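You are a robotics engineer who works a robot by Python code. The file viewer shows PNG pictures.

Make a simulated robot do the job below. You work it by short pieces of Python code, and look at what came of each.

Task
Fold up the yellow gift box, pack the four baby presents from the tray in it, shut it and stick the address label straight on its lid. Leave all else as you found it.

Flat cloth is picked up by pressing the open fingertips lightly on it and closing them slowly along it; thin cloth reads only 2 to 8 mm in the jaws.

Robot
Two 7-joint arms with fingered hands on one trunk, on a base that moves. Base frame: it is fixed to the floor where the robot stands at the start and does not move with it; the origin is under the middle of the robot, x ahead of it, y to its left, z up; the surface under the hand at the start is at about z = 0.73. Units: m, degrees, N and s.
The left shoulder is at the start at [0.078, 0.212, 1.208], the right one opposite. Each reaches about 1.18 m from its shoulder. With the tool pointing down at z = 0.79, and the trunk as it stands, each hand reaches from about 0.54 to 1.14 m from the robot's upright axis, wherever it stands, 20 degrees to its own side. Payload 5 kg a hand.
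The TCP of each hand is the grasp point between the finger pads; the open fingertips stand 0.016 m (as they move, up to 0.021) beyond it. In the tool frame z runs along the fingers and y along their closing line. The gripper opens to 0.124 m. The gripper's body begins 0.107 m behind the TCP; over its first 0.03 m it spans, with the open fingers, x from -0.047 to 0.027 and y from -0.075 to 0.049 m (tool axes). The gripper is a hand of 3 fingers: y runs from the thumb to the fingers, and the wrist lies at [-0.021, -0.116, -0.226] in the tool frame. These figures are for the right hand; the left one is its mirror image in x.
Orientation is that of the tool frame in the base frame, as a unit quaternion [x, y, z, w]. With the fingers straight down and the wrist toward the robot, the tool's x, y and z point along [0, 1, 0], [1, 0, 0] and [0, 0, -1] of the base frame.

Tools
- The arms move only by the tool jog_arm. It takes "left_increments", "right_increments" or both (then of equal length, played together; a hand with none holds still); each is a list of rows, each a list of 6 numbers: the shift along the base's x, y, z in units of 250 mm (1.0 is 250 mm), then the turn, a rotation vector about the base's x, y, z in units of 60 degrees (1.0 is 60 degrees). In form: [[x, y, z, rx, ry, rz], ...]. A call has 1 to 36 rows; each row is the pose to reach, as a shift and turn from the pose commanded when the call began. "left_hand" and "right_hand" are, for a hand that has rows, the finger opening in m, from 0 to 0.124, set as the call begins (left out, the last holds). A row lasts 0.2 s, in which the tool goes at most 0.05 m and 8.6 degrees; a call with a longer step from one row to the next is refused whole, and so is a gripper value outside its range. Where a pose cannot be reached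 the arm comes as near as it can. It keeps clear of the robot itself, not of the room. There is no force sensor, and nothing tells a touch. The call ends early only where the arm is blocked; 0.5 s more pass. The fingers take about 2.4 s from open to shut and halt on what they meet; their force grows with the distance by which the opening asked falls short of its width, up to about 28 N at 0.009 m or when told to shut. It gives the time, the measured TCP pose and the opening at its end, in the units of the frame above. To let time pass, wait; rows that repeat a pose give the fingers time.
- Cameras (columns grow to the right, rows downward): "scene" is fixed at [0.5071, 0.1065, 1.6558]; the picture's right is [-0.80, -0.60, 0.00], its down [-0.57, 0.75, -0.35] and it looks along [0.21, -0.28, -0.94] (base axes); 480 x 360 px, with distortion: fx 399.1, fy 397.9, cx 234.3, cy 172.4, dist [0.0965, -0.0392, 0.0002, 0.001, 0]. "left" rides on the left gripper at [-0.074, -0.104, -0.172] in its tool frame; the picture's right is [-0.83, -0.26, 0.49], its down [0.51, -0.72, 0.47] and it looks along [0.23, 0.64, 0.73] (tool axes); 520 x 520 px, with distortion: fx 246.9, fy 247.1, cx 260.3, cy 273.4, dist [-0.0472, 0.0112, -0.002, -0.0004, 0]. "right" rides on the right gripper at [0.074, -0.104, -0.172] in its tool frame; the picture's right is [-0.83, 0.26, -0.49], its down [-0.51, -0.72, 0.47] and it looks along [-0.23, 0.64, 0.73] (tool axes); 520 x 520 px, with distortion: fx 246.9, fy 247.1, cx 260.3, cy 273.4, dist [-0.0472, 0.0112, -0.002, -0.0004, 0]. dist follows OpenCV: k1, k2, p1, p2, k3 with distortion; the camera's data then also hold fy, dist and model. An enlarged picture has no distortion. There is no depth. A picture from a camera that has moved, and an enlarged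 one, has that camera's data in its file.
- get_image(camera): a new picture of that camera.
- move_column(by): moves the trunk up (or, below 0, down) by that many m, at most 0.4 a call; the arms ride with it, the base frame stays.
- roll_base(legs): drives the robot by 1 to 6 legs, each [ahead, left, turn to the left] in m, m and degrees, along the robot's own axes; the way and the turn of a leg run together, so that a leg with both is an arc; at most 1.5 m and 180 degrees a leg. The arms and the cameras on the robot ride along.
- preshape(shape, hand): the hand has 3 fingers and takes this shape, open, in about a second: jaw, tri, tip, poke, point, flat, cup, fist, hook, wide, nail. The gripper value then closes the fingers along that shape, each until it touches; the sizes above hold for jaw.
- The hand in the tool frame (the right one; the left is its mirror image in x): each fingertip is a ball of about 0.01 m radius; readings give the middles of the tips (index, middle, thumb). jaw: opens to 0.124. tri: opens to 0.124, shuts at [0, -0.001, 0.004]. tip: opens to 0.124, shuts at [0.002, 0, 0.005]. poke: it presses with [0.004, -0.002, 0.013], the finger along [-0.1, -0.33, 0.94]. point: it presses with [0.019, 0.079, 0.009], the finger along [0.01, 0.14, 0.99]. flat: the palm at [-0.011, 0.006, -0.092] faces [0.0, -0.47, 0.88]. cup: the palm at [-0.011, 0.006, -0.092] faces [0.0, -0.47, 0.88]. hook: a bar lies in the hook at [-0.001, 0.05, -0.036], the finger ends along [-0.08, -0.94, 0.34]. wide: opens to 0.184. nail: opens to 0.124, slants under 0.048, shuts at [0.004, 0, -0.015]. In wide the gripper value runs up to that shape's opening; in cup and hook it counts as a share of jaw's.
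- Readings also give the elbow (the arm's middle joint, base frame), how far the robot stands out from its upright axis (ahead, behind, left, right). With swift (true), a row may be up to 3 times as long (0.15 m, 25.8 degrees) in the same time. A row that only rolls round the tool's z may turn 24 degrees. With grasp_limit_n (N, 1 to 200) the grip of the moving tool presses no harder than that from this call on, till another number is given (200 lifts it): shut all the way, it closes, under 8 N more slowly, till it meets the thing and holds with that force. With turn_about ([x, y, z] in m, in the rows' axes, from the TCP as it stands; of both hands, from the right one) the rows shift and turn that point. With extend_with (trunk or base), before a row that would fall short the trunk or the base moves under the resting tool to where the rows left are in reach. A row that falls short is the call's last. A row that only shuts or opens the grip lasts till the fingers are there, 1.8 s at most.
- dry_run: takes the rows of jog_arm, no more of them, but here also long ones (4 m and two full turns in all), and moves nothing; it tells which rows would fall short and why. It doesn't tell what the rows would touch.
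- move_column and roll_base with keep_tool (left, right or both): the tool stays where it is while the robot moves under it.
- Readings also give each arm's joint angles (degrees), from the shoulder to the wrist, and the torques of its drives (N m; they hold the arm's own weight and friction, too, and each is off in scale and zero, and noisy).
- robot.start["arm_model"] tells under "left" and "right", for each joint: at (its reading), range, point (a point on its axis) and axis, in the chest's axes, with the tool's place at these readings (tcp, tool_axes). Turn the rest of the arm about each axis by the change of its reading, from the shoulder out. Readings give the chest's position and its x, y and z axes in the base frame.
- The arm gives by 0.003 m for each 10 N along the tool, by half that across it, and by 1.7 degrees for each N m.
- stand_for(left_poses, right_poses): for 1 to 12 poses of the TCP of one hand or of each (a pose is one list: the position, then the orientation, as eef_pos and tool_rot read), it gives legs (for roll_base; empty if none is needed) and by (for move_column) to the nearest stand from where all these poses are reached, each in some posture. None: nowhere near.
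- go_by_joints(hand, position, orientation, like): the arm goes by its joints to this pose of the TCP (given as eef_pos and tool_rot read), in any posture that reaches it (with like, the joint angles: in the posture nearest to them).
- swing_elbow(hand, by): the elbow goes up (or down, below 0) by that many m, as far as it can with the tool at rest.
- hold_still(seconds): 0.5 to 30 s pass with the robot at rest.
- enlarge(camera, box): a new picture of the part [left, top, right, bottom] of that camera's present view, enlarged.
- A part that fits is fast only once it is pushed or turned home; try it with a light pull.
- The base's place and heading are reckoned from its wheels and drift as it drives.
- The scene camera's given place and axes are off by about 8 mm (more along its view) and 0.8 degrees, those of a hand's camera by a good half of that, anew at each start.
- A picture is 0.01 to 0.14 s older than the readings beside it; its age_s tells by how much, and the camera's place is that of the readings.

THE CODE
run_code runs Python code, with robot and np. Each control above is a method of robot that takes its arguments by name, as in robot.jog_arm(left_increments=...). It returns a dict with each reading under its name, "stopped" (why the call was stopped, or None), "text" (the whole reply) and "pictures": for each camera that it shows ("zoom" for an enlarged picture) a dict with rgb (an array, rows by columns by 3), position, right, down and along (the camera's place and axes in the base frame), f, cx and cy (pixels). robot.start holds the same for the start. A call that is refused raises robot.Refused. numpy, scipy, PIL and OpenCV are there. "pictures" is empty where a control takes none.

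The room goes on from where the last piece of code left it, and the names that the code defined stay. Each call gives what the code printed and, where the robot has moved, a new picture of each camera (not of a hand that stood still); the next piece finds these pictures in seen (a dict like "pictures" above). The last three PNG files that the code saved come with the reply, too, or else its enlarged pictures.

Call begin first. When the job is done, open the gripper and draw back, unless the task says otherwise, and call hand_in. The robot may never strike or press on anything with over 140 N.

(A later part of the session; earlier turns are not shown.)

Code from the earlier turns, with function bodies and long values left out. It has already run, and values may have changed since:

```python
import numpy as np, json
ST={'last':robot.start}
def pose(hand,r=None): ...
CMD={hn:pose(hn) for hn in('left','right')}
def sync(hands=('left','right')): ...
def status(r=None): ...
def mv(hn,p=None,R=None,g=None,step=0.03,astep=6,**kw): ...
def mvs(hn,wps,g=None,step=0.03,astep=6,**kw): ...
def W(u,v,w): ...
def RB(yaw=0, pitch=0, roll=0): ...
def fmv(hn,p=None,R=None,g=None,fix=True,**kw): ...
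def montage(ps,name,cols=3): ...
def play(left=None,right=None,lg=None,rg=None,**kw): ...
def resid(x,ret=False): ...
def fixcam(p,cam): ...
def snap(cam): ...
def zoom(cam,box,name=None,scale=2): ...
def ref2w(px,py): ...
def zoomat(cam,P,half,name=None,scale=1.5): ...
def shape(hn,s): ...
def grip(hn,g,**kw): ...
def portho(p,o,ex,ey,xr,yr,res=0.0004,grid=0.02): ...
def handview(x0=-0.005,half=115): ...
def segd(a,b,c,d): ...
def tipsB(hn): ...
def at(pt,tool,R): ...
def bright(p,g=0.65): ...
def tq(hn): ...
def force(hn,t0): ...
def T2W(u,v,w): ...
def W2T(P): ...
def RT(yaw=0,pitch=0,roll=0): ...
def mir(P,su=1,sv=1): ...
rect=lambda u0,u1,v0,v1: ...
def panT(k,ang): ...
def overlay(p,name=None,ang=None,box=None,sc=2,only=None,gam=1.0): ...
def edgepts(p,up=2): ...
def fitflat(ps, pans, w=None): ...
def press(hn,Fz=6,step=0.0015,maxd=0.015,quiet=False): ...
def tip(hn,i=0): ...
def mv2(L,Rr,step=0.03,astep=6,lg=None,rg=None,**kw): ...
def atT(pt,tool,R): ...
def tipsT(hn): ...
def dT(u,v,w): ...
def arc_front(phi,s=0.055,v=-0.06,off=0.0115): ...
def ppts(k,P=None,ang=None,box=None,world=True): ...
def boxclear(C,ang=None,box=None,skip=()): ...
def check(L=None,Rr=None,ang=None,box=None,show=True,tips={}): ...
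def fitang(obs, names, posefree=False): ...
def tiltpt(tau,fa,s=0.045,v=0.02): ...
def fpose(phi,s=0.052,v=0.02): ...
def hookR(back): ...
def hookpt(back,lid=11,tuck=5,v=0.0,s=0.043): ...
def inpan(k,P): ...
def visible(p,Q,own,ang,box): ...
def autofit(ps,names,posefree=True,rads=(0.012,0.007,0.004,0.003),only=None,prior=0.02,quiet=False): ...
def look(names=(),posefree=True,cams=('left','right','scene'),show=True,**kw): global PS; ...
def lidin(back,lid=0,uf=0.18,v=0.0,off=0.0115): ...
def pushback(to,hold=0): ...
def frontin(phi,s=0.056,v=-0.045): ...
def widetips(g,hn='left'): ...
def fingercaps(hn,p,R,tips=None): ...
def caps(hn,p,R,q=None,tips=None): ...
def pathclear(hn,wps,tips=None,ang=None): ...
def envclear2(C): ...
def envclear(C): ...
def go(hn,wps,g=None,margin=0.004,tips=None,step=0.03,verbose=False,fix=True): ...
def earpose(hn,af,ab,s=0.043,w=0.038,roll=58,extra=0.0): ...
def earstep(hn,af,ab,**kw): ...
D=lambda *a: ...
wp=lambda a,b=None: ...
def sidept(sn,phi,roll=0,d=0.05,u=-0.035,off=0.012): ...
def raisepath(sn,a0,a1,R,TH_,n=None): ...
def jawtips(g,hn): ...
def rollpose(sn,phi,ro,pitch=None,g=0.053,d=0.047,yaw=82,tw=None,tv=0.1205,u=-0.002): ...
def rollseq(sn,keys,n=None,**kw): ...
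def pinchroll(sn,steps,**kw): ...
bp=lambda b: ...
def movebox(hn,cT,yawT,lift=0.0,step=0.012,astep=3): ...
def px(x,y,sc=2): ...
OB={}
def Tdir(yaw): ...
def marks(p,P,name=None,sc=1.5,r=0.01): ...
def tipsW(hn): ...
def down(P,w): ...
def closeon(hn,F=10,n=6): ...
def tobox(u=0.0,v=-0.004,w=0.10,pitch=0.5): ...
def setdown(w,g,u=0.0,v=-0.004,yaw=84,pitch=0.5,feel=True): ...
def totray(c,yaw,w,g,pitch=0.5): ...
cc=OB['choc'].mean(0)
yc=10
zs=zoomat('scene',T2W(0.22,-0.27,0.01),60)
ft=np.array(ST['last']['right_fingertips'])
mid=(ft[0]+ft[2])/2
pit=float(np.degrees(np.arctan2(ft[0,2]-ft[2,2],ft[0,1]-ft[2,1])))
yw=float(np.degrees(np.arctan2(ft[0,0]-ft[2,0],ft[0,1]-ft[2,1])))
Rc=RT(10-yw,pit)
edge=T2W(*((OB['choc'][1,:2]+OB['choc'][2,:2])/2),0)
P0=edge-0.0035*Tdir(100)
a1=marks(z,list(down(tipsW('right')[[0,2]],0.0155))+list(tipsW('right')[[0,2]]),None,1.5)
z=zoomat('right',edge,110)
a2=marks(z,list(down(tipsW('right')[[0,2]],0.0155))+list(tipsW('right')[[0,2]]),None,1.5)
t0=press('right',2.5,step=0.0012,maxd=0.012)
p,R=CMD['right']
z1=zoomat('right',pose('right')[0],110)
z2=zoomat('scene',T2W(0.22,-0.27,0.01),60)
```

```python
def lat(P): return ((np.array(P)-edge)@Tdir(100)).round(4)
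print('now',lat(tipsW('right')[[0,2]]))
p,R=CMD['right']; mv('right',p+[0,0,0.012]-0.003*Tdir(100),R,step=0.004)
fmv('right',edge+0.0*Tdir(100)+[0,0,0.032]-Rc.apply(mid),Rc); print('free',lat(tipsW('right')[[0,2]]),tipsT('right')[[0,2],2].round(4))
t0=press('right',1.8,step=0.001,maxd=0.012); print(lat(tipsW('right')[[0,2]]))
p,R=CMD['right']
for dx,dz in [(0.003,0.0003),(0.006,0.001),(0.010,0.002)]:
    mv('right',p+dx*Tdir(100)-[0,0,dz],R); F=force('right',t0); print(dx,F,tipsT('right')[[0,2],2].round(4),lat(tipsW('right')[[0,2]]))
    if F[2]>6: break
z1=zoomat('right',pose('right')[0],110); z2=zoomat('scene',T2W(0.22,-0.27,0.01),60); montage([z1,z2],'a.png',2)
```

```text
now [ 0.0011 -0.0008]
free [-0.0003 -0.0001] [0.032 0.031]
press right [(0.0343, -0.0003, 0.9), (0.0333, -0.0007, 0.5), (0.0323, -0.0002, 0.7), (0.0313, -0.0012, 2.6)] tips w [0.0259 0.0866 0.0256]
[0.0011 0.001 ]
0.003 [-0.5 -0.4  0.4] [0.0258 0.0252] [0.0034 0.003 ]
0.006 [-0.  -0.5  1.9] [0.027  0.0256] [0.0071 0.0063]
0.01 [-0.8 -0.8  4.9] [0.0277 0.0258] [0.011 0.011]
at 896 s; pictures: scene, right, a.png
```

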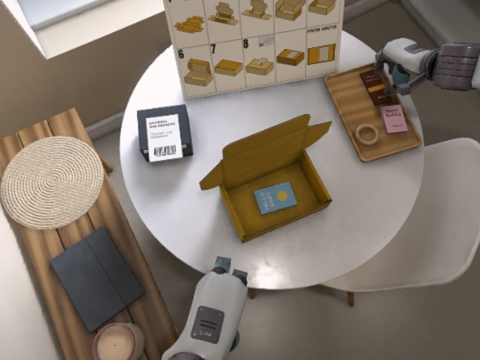

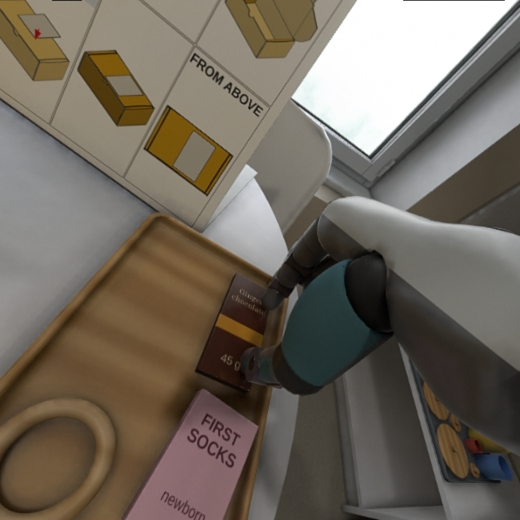

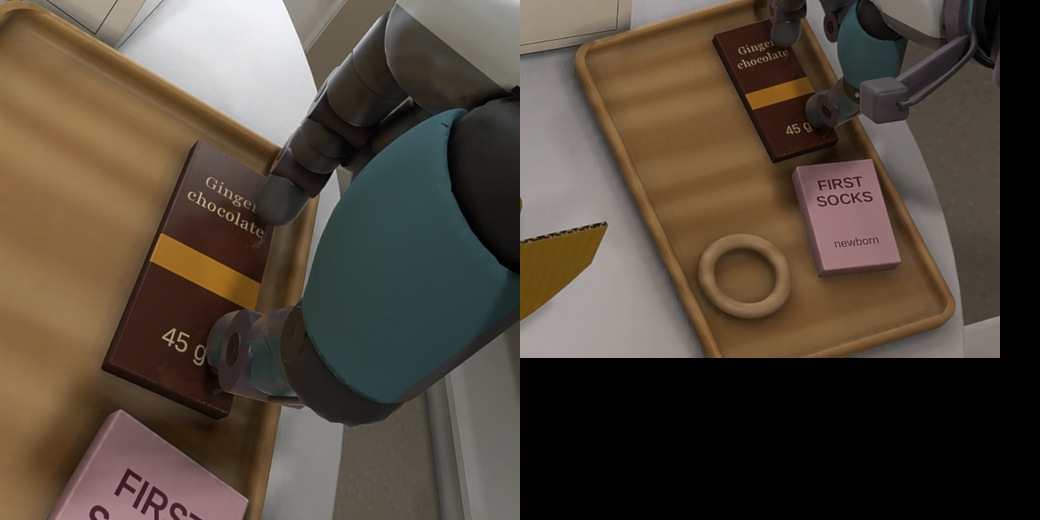

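```python
p,R=CMD['right']; mv('right',p+[0,0,0.045]-0.03*Tdir(10),R)
shape('right','point'); sync(['right'])
PT=tip('right',0); Rp=RT(5,-3)
fmv('right',T2W(0.2335,-0.3125,0.036)-Rp.apply(PT),Rp); print(tipsT('right').round(4))
z=zoomat('scene',T2W(0.233,-0.31,0.017),30); a1=marks(z,list(down(tipsW('right')[[0]],0.0165))+list(tipsW('right')[[0]]),None,1.5)
z=zoomat('right',T2W(0.233,-0.31,0.017),70); a2=marks(z,list(down(tipsW('right')[[0]],0.0165))+list(tipsW('right')[[0]]),None,1.5); montage([a1,a2],'a.png',2)
```

```text
point [[0.0203, 0.0774, 0.0002], [-0.0145, -0.0092, -0.063], [0.0243, 0.0402, -0.0331]] 0.0 None
[[ 0.2343 -0.3143  0.0348]
 [ 0.1554 -0.3547  0.1092]
 [ 0.1951 -0.3129  0.0694]]
at 901 s; pictures: scene, right, a.png
```

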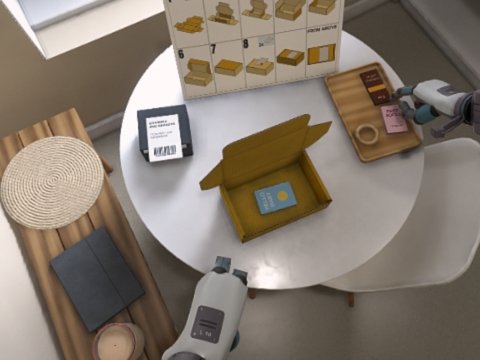

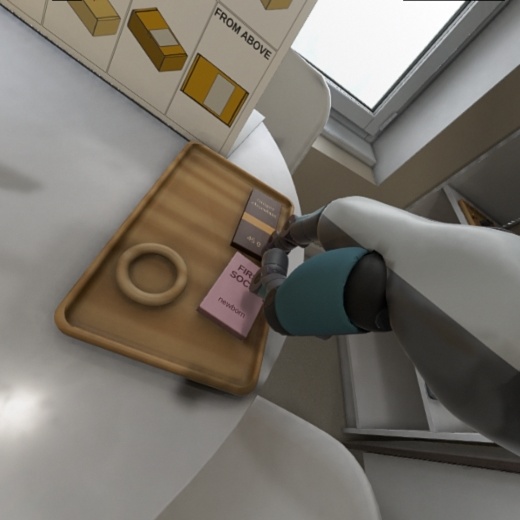

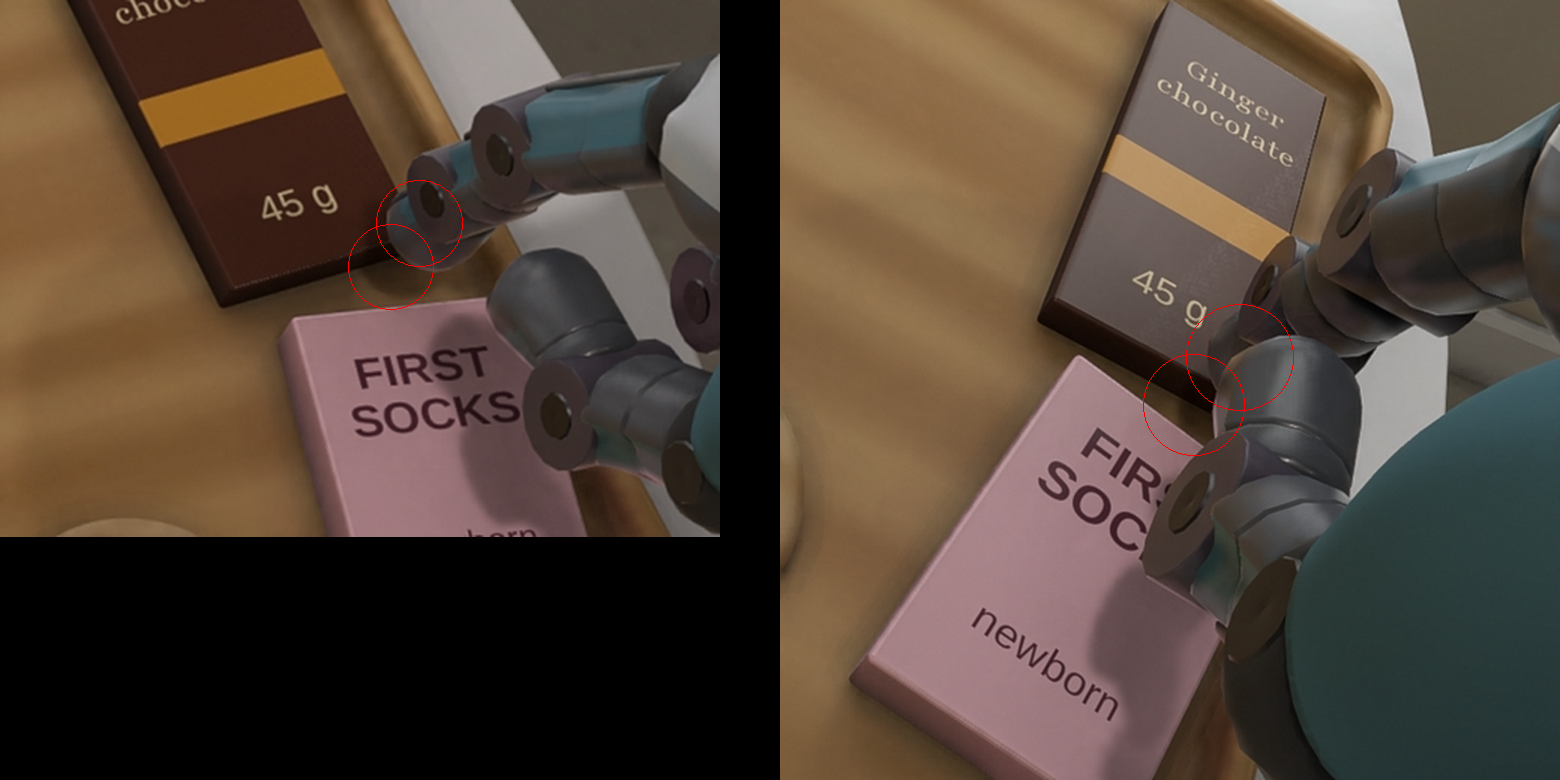

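```python
t0=tq('right')
for u,v,w in [(0.2345,-0.3115,0.027),(0.234,-0.3115,0.0235),(0.2325,-0.3115,0.0205),(0.230,-0.3115,0.018),(0.2175,-0.3105,0.017)]:
    mv('right',T2W(u,v,w)-Rp.apply(PT),Rp,step=0.004); F=force('right',t0); print(F,tipsT('right')[0].round(4))
    if F[2]>6: break
p,R=CMD['right']; mvs('right',[(p+[0,0,0.01]+0.003*Tdir(0),R),(p+[0,0,0.06]-0.06*Tdir(90),R)])
zs=zoomat('scene',T2W(0.22,-0.27,0.01),60); zr=zoomat('right',T2W(0.22,-0.29,0.01),110)
def trayview(ps,w=0.017,name='a.png'):
    o=T2W(0,0,w); ex=T2W(0,-1,0)-T2W(0,0,0); ey=T2W(-1,0,0)-T2W(0,0,0)
    montage([portho(p,o,ex,ey,(0.15,0.39),(-0.37,-0.07),res=0.0003,grid=0.02) for p in ps],name,len(ps))
trayview([zs,zr])
```

```text
[-0.   0.1 -0.2] [ 0.2342 -0.3127  0.0263]
[-0.8  0.1  0.2] [ 0.2326 -0.3133  0.0258]
[-0.1  0.7  0.1] [ 0.2324 -0.3132  0.022 ]
[ 1.9  0.5 -1.9] [ 0.2305 -0.3112  0.0191]
[-0.   0.3  0.5] [ 0.2174 -0.311   0.0167]
at 906 s; pictures: scene, right, a.png
```

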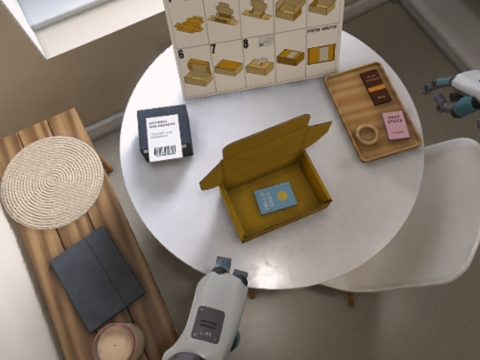

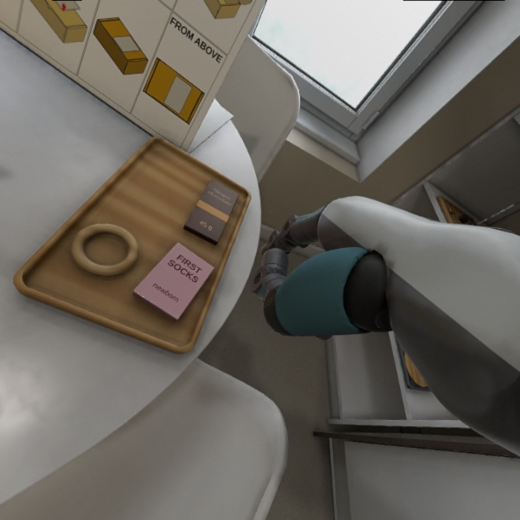

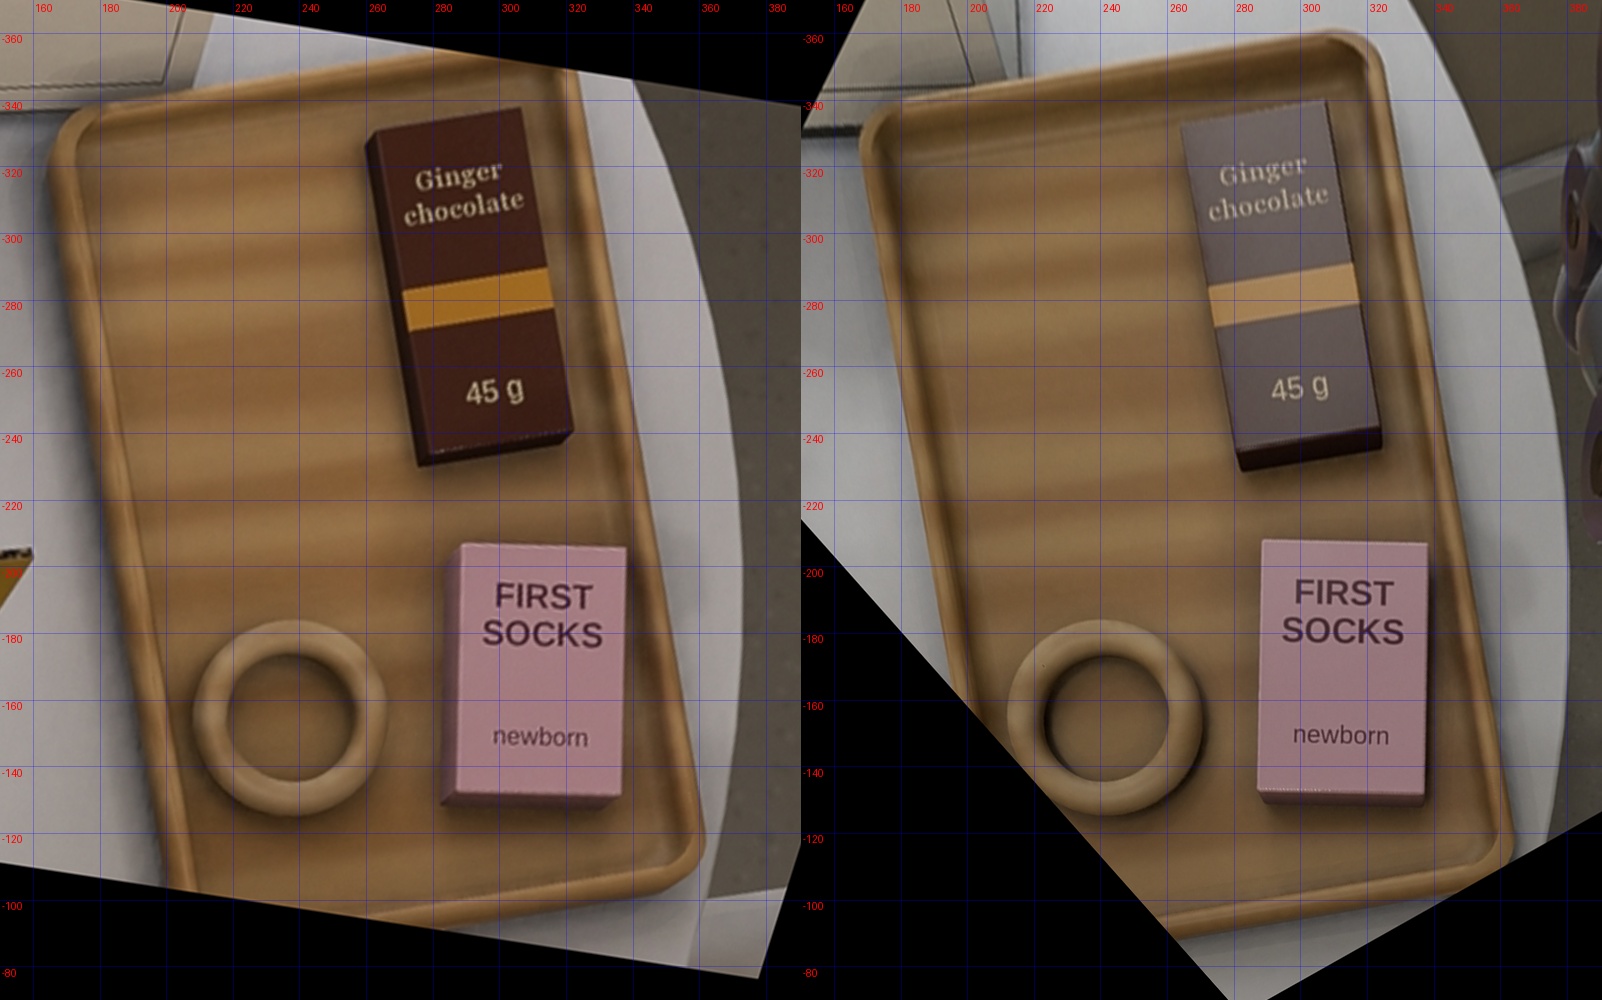

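```python
def pick(c,yaw,L,wT=0.0195,side=0.005,extra=0.008,sq=0.009,pitch=0.5):
    R=RT(yaw,pitch); p=T2W(c[0],c[1],0)+side*Tdir(yaw+90)+0.001*Tdir(yaw)
    go('right',[(p+[0,0,0.07],R)],verbose=True); grip('right',L+extra,grasp_limit_n=200)
    fmv('right',p+[0,0,0.036],R); t0=tq('right')
    mv('right',p+[0,0,0.026],R,step=0.005); F=force('right',t0); print(F)
    if F[2]>4: raise RuntimeError('touch early')
    mv('right',p+[0,0,wT],R,step=0.003); F=force('right',t0); print(F,tipsT('right').round(4))
    if F[2]>5: raise RuntimeError('touch early')
    r=grip('right',L-sq); r=play(right=[CMD['right']]*3); g0=r['right_finger_gap']; print(g0,r['right_fingertips'])
    for h in (0.006,0.015,0.035):
        r=mv('right',p+[0,0,wT+h],R,step=0.004); print(h,r['right_finger_gap'])
        if r['right_finger_gap']<g0-0.004: break
    return zoomat('right',pose('right')[0],110,'a.png',1.5)
go('right',[(T2W(0.16,-0.34,0.10),RT(0,0.5))])
shape('right','jaw'); sync(['right'])
z=pick((0.1693,-0.3125),-1,0.074,side=0.006)
```

```text
jaw [[0.0095, 0.0717, 0.0044], [-0.0155, 0.0666, 0.0047], [0.0019, -0.0662, 0.0042]] 0.1151 None
right box (0.137, 'cam', 'wingR', 3) env (0.053, 'thumb', 'table') hands (np.float64(0.397), 'cam', 'index0') ikerr 0.0002 n 4
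gap 0.0827 [[0.0076, 0.0511, 0.0055], [-0.0162, 0.0512, 0.0048], [0.0002, -0.0505, 0.0042]]
[-0.2  0.4 -0.2]
[ 2.2 -0.4  1.5] [[ 0.2216 -0.2979  0.0139]
 [ 0.2213 -0.3217  0.0146]
 [ 0.1183 -0.3035  0.0144]]
gap 0.073 [[0.0073, 0.045, 0.0053], [-0.0161, 0.0453, 0.0052], [-0.0001, -0.0494, 0.0038]]
0.0675 [[0.0074, 0.0427, 0.0057], [-0.0159, 0.043, 0.0049], [0.0006, -0.0465, 0.0025]]
0.006 0.0678
0.015 0.0686
0.035 0.0686
at 920 s; pictures: scene, right, a.png
```

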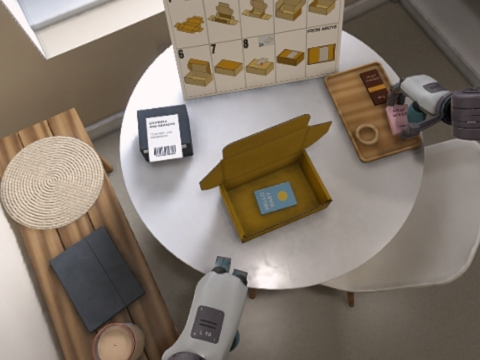

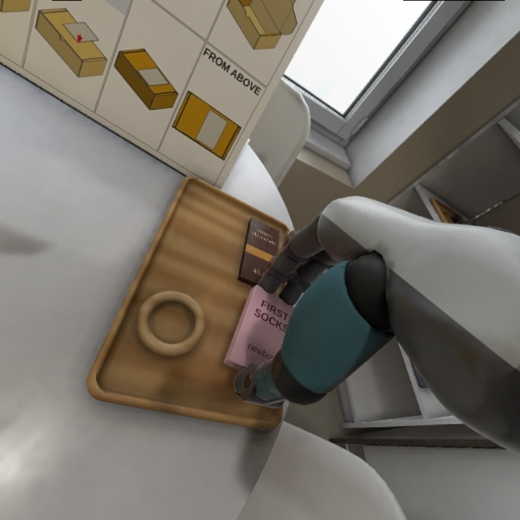

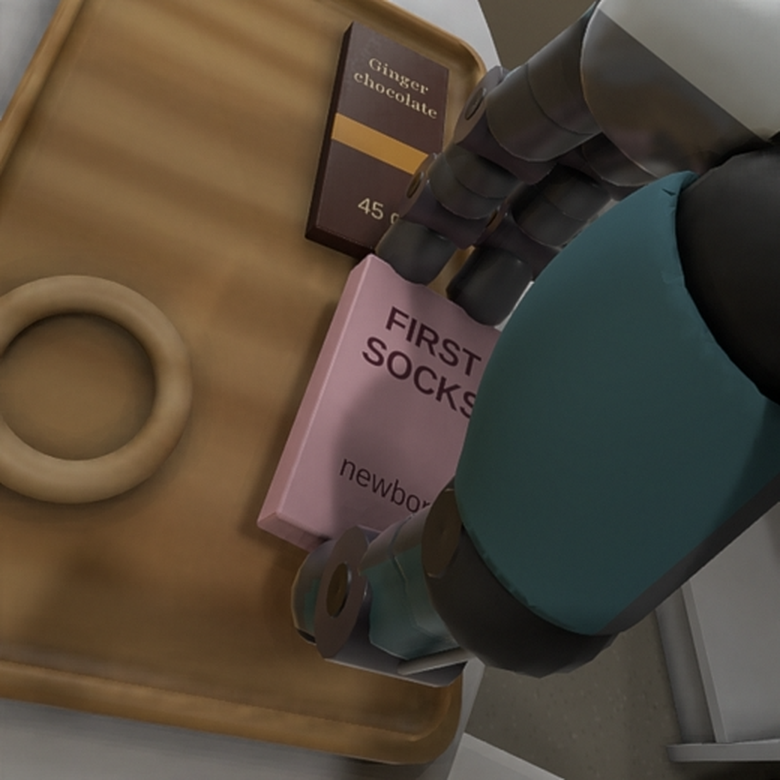

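```python
tobox(u=-0.004,v=-0.006)
print(ST['last']['right_finger_gap'])
setdown(0.0295,0.085,u=-0.004,v=-0.006)
look(['front','back','lid'],prior=0.1)
```

```text
right box (0.025, 'w2', 'tuck', 36) env (0.049, 'index', 'table') hands (np.float64(0.181), 'palm', 'middle0') ikerr 0.0001 n 37
0.0676
right box (0.009, 'wrist', 'tuck', 5) env (0.017, 'index', 'table') hands (np.float64(0.185), 'palm', 'middle0') ikerr 0.0002 n 6
press right [(0.033, -0.0022, 1.1), (0.0315, -0.0019, 0.4), (0.03, -0.002, 0.5), (0.0285, -0.0007, 1.8)] tips w [0.0225 0.0231 0.0247]
gap 0.0864 [[0.0087, 0.0532, 0.0049], [-0.0145, 0.0527, 0.0049], [0.0, -0.0544, 0.0037]]
{'front': 89.8, 'back': 87.9, 'lid': 2.8} T [0.0257 0.0258] 14.51 n 589 med mm 0.82
at 934 s; pictures: scene, right, a.png
```

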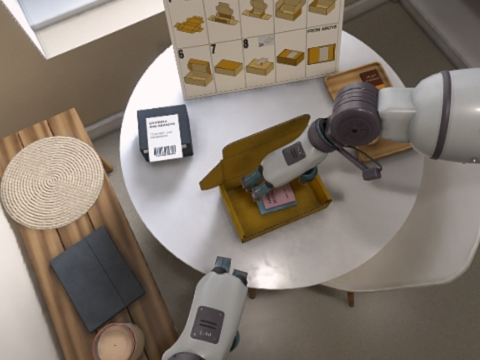

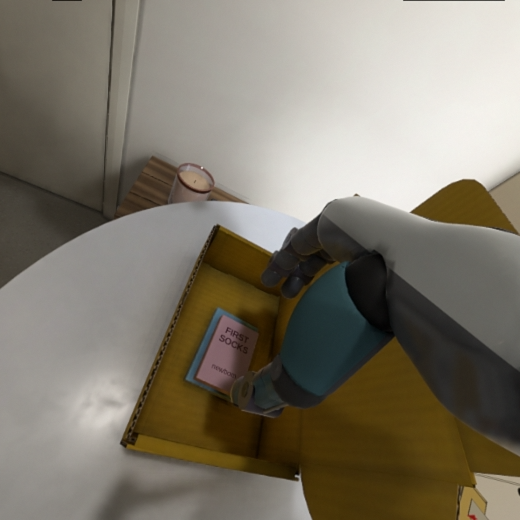

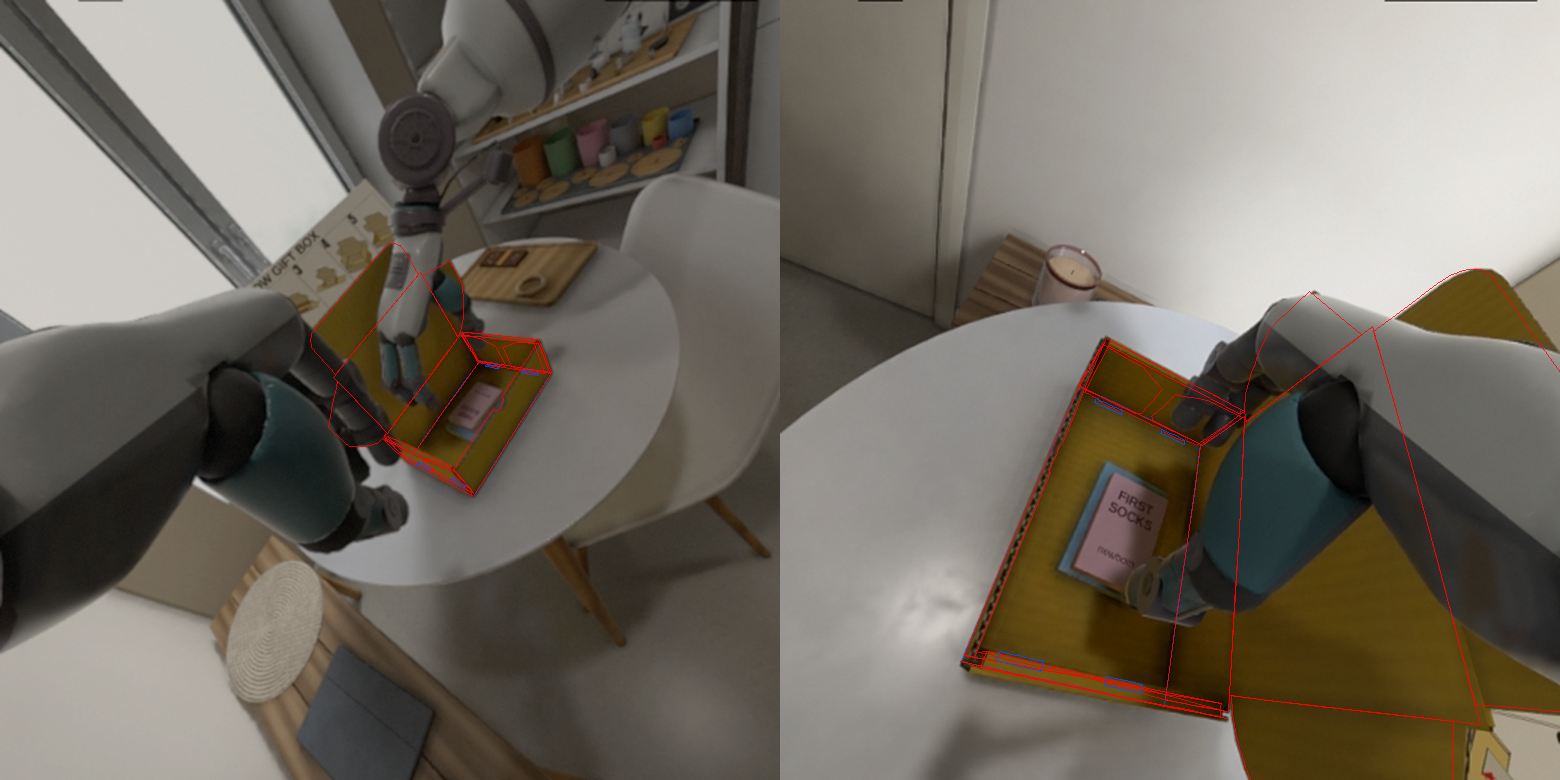

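```python
cc=np.array([0.2868,-0.2935]); yc=10; Rc=RT(yc,0.0)
base=T2W(cc[0],cc[1],0)+0.006*Tdir(100)
totray(W2T(base-0.0085*Tdir(yc))[:2],yc,0.045,0.112,pitch=0.0)
ft=np.array(ST['last']['right_fingertips']); FM=(ft[0]+ft[1])/2; FM[0]=0; print(ft)
def cpose(d,w): return base+(0.049+d)*Tdir(yc)+[0,0,w]-Rc.apply(FM)
fmv('right',cpose(0.0085,0.034),Rc); t0=tq('right')
for d,w in [(0.0085,0.027),(0.008,0.0235),(0.0065,0.0205),(0.004,0.018),(-0.012,0.0165)]:
    mv('right',cpose(d,w),Rc,step=0.004); F=force('right',t0); print(F,tipsT('right')[:,2].round(4))
    if F[2]>6: break
z1=zoomat('right',pose('right')[0],110); z2=zoomat('scene',T2W(0.25,-0.28,0.01),50); montage([z1,z2],'a.png',2)
```

```text
right box (0.032, 'thumb', 'stripR', 1) env (0.028, 'index', 'table') hands (np.float64(0.183), 'palm', 'middle0') ikerr 0.0002 n 39
[[ 0.008   0.066   0.0046]
 [-0.0149  0.0652  0.0056]
 [-0.0005 -0.0665  0.0043]]
[-0.   0.6 -0.6] [0.0271 0.0262 0.027 ]
[-1.2  0.2 -0.4] [0.025  0.0241 0.025 ]
[0.1 0.4 0.8] [0.022  0.0211 0.0219]
[ 1.5 -0.3  2.7] [0.022  0.0215 0.0207]
[1.7 0.1 6.6] [0.0219 0.0215 0.0206]
at 944 s; pictures: scene, right, a.png
```

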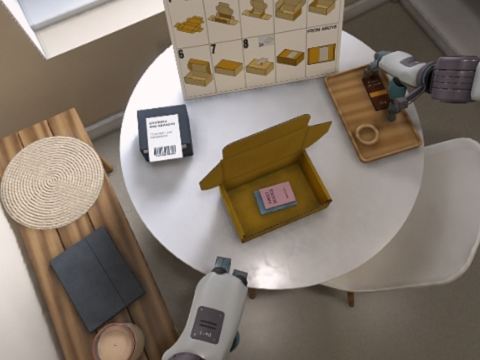

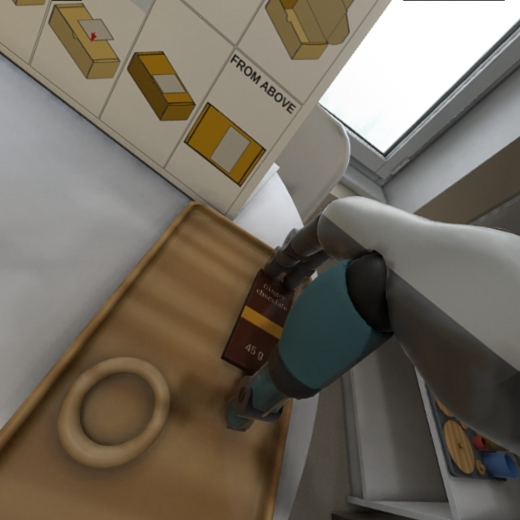

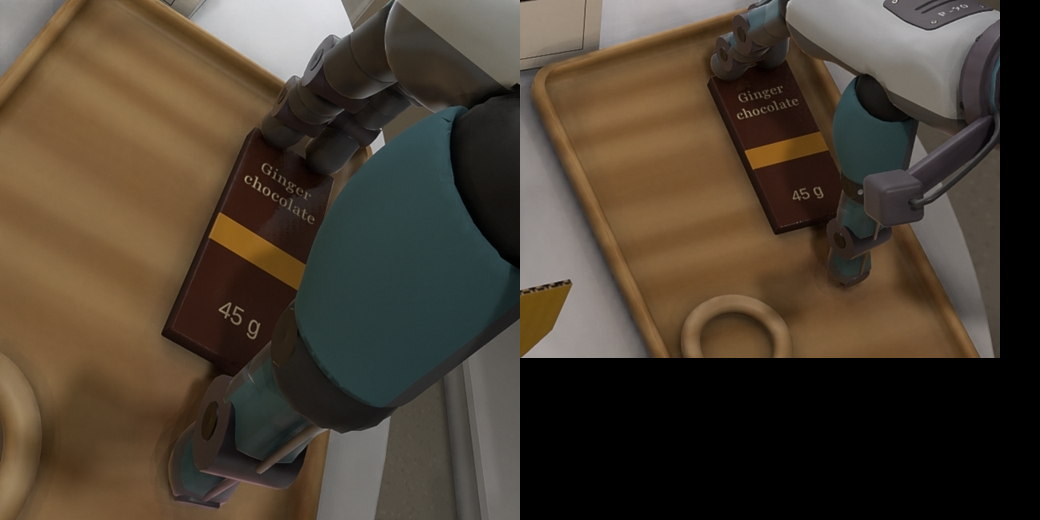

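```python
p,R=CMD['right']; mvs('right',[(p+[0,0,0.008]+0.004*Tdir(10),R),(p+[0,0,0.05]-0.045*Tdir(100),R)],step=0.01)
zs=zoomat('scene',T2W(0.22,-0.27,0.01),60); zr=zoomat('right',T2W(0.22,-0.27,0.01),150)
trayview([zs,zr],0.0165)
```

```text
at 946 s; pictures: scene, right, a.png
```

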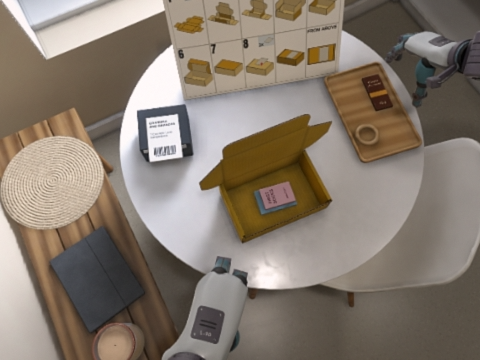

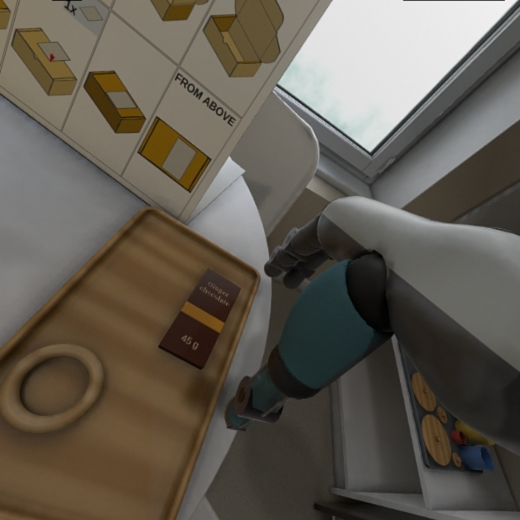

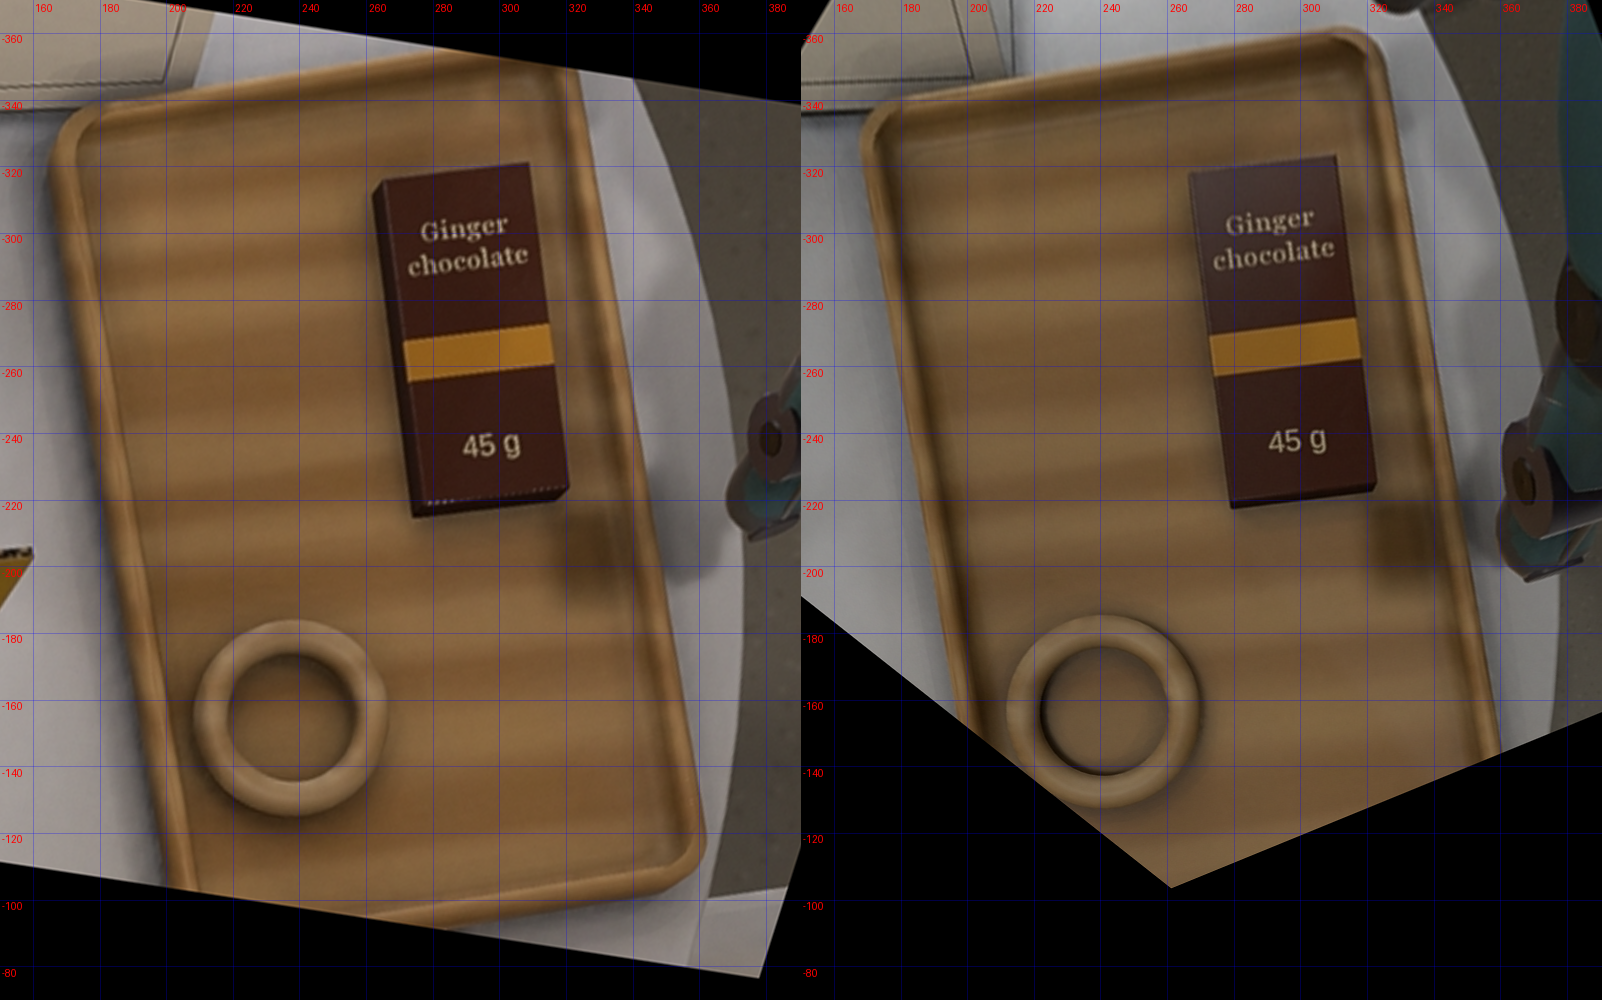

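```python
z=pick((0.2715,-0.2942),7.3,0.098,side=0.005,wT=0.0192)
```

```text
right box (0.12, 'cam', 'wingR', 3) env (0.053, 'thumb', 'table') hands (np.float64(0.45), 'cam', 'index0') ikerr 0.0002 n 4
gap 0.1072 [[0.0078, 0.0545, 0.0075], [-0.0155, 0.0575, 0.0052], [-0.0001, -0.0521, 0.006]]
[ 0.2 -0.9 -0.2]
[-1.4 -1.1  2.5] [[ 0.332  -0.2695  0.0156]
 [ 0.3352 -0.2942  0.0144]
 [ 0.2081 -0.2949  0.0155]]
gap 0.0955 [[0.0086, 0.0564, 0.0053], [-0.0147, 0.0579, 0.0057], [0.0, -0.0575, 0.0042]]
0.0955 [[0.0078, 0.0568, 0.0051], [-0.0155, 0.058, 0.0048], [0.0, -0.0575, 0.0042]]
0.006 0.0826
at 955 s; pictures: scene, right, a.png
```

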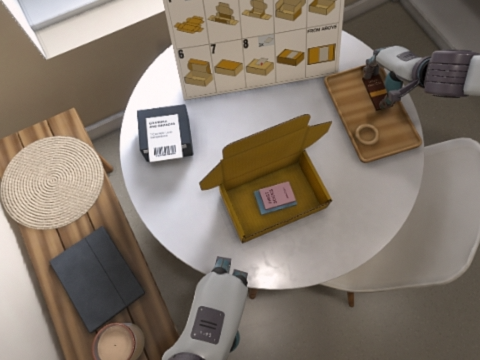

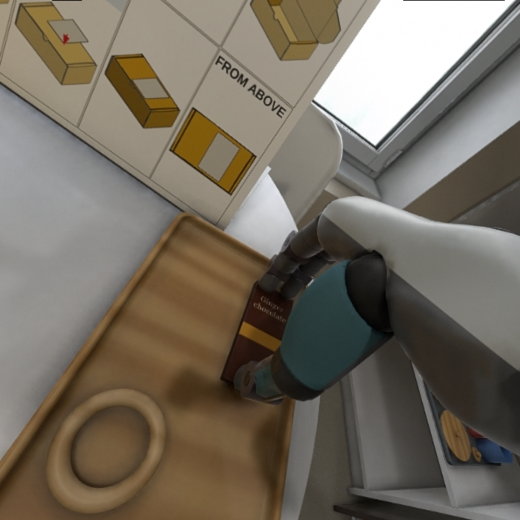

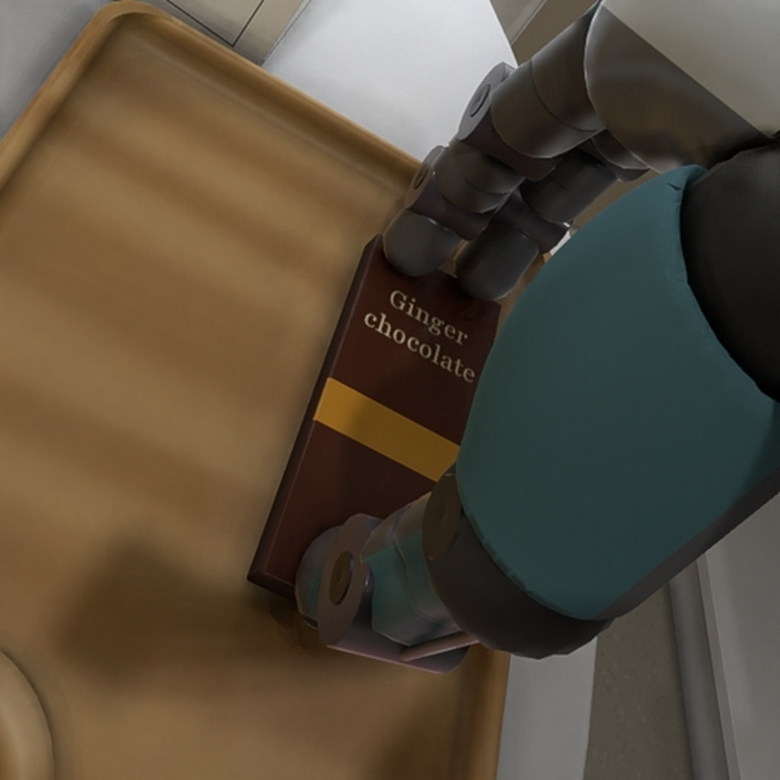

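```python
Rc=RT(7.3,0.5); pc=T2W(0.2715,-0.2942,0)+0.005*Tdir(97.3)+0.001*Tdir(7.3)
mv('right',pc+[0,0,0.035],Rc); grip('right',0.11)
t0=tq('right'); mv('right',pc+[0,0,0.0205],Rc,step=0.005); print(force('right',t0),tipsT('right').round(4))
grip('right',0.094)
r=mv('right',T2W(0.255,-0.252,0.0205),RT(-10,0.5),step=0.006,astep=3); print(r['right_finger_gap'],force('right',t0))
grip('right',0.11)
p,R=CMD['right']; mvs('right',[(p+[0,0,0.03],R),(p+[0,0,0.06]-0.07*Tdir(100),R)],step=0.015)
zs=zoomat('scene',T2W(0.22,-0.27,0.01),60); zr=zoomat('right',T2W(0.22,-0.26,0.01),150)
trayview([zs,zr],0.0165)
```

```text
gap 0.111 [[0.008, 0.0654, 0.0046], [-0.0168, 0.0635, 0.0063], [-0.0001, -0.0664, 0.0045]]
[ 0.4  0.8 -0.3] [[ 0.3349 -0.2697  0.0164]
 [ 0.3363 -0.2945  0.0146]
 [ 0.2054 -0.2954  0.0151]]
gap 0.0978 [[0.0085, 0.0582, 0.0057], [-0.0169, 0.0581, 0.0045], [-0.0003, -0.0592, 0.0044]]
0.0977 [ 0.1  1.4 -0.5]
gap 0.1107 [[0.0088, 0.064, 0.0047], [-0.0161, 0.065, 0.0047], [-0.0001, -0.0663, 0.0033]]
at 964 s; pictures: scene, right, a.png
```

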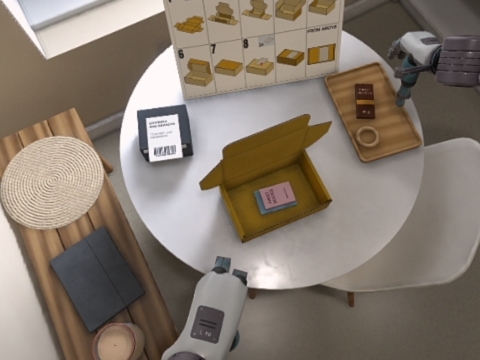

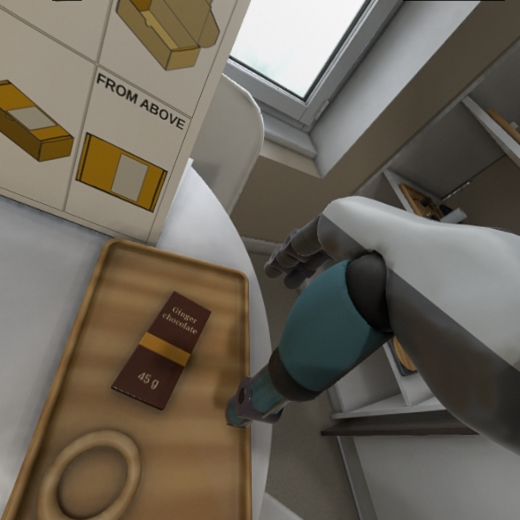

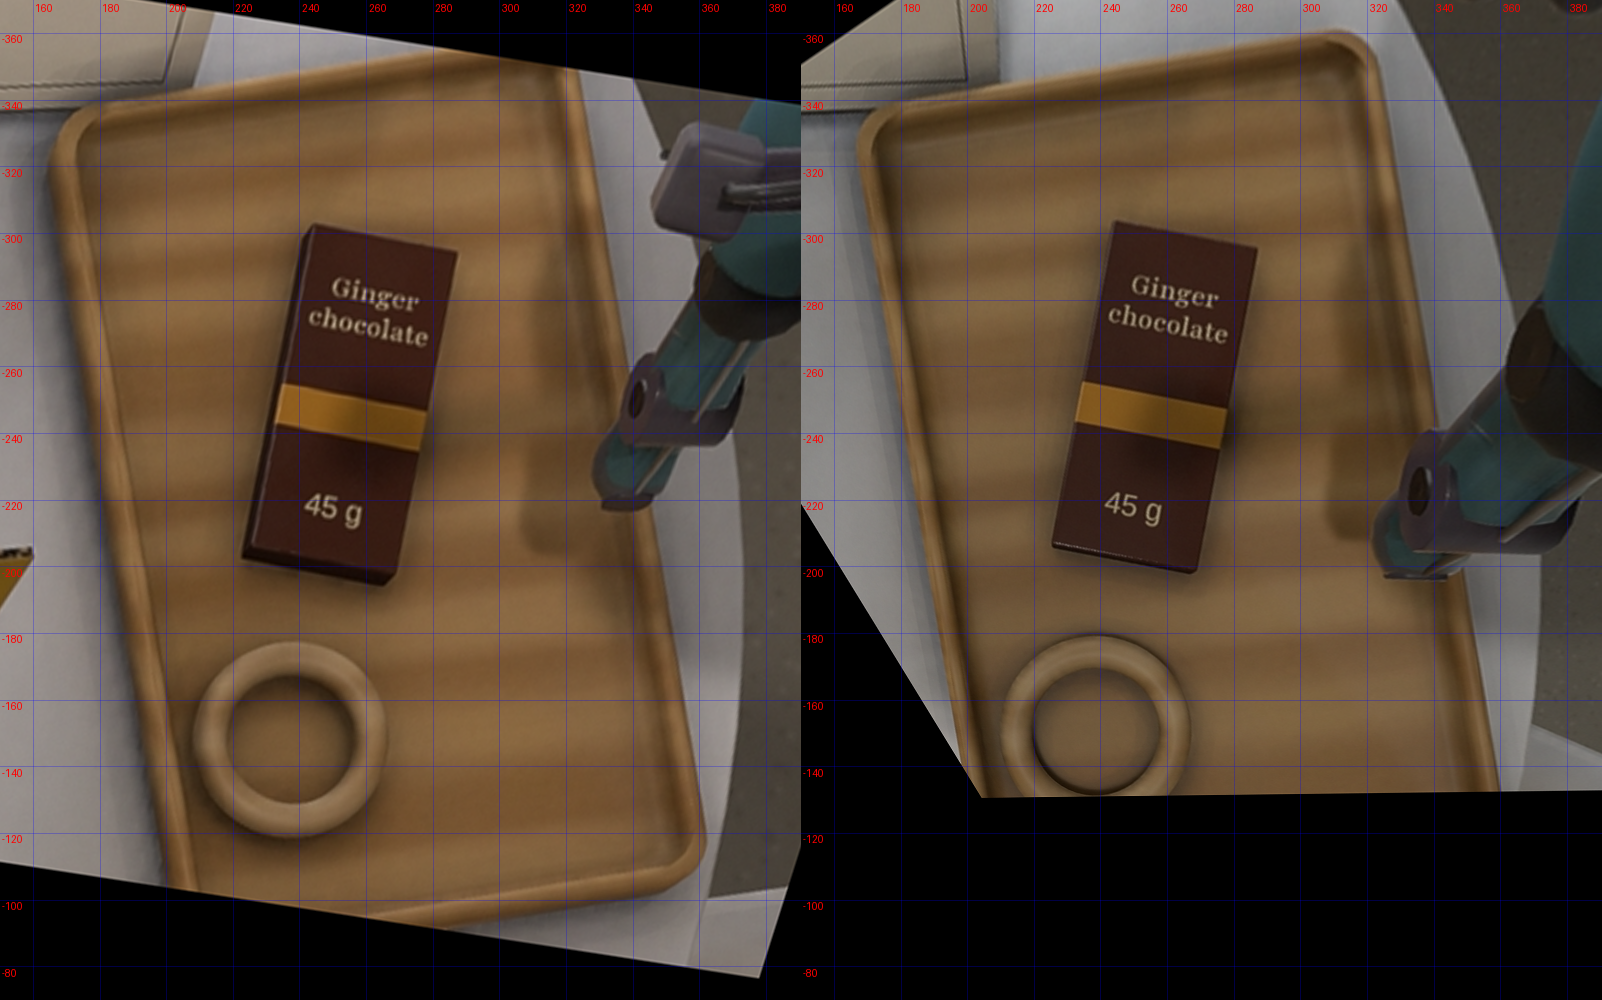

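```python
go('right',[(T2W(0.24,-0.29,0.10),RT(35,0.5))],g=0.056,verbose=True)
z=pick((0.2508,-0.2562),79.2,0.0445,side=0.004,wT=0.0195,extra=0.011)
status()
```

```text
right box (0.129, 'cam', 'wingR', 0) env (0.066, 'index', 'table') hands (np.float64(0.453), 'cam', 'index0') ikerr 0.0 n 9
right box (0.131, 'index0', 'wingR', 8) env (0.053, 'index', 'table') hands (np.float64(0.477), 'cam', 'index0') ikerr 0.0 n 9
gap 0.0562 [[0.009, 0.0382, 0.0056], [-0.0143, 0.0364, 0.0052], [0.0, -0.0401, 0.0023]]
[ 0.2  0.3 -1.1]
[0.1 0.2 0.3] [[ 0.2454 -0.2149  0.0141]
 [ 0.2679 -0.2211  0.0146]
 [ 0.2393 -0.2935  0.0169]]
gap 0.0382 [[0.0085, 0.0266, 0.0045], [-0.0155, 0.0272, 0.0037], [-0.001, -0.0268, 0.0029]]
0.0326 [[0.0091, 0.0249, 0.0044], [-0.0167, 0.0262, 0.0044], [0.0007, -0.0235, 0.0017]]
0.006 0.0348
0.015 0.036
0.035 0.036
left [0.5489 0.0895 1.0007] err [-0.001   0.0009 -0.0007] aerr [ 0.2 -0.2 -0.1] gap 0.0145 q [47.7, 56.8, 3.7, 117.7, 77.6, -77.6, -9.8] elb [0.2554 0.5181 0.9714] wallgap 0.233
right [ 0.5739 -0.5193  0.7872] err [0.0006 0.0001 0.0012] aerr [-0.2 -0.3 -0.3] gap 0.036 q [107.9, 26.6, -92.5, 48.2, 117.3, -50.7, -53.9] elb [ 0.0643 -0.5189  1.1111] wallgap 1.253
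t 977.5 stopped None
at 977 s; pictures: scene, right, a.png
```

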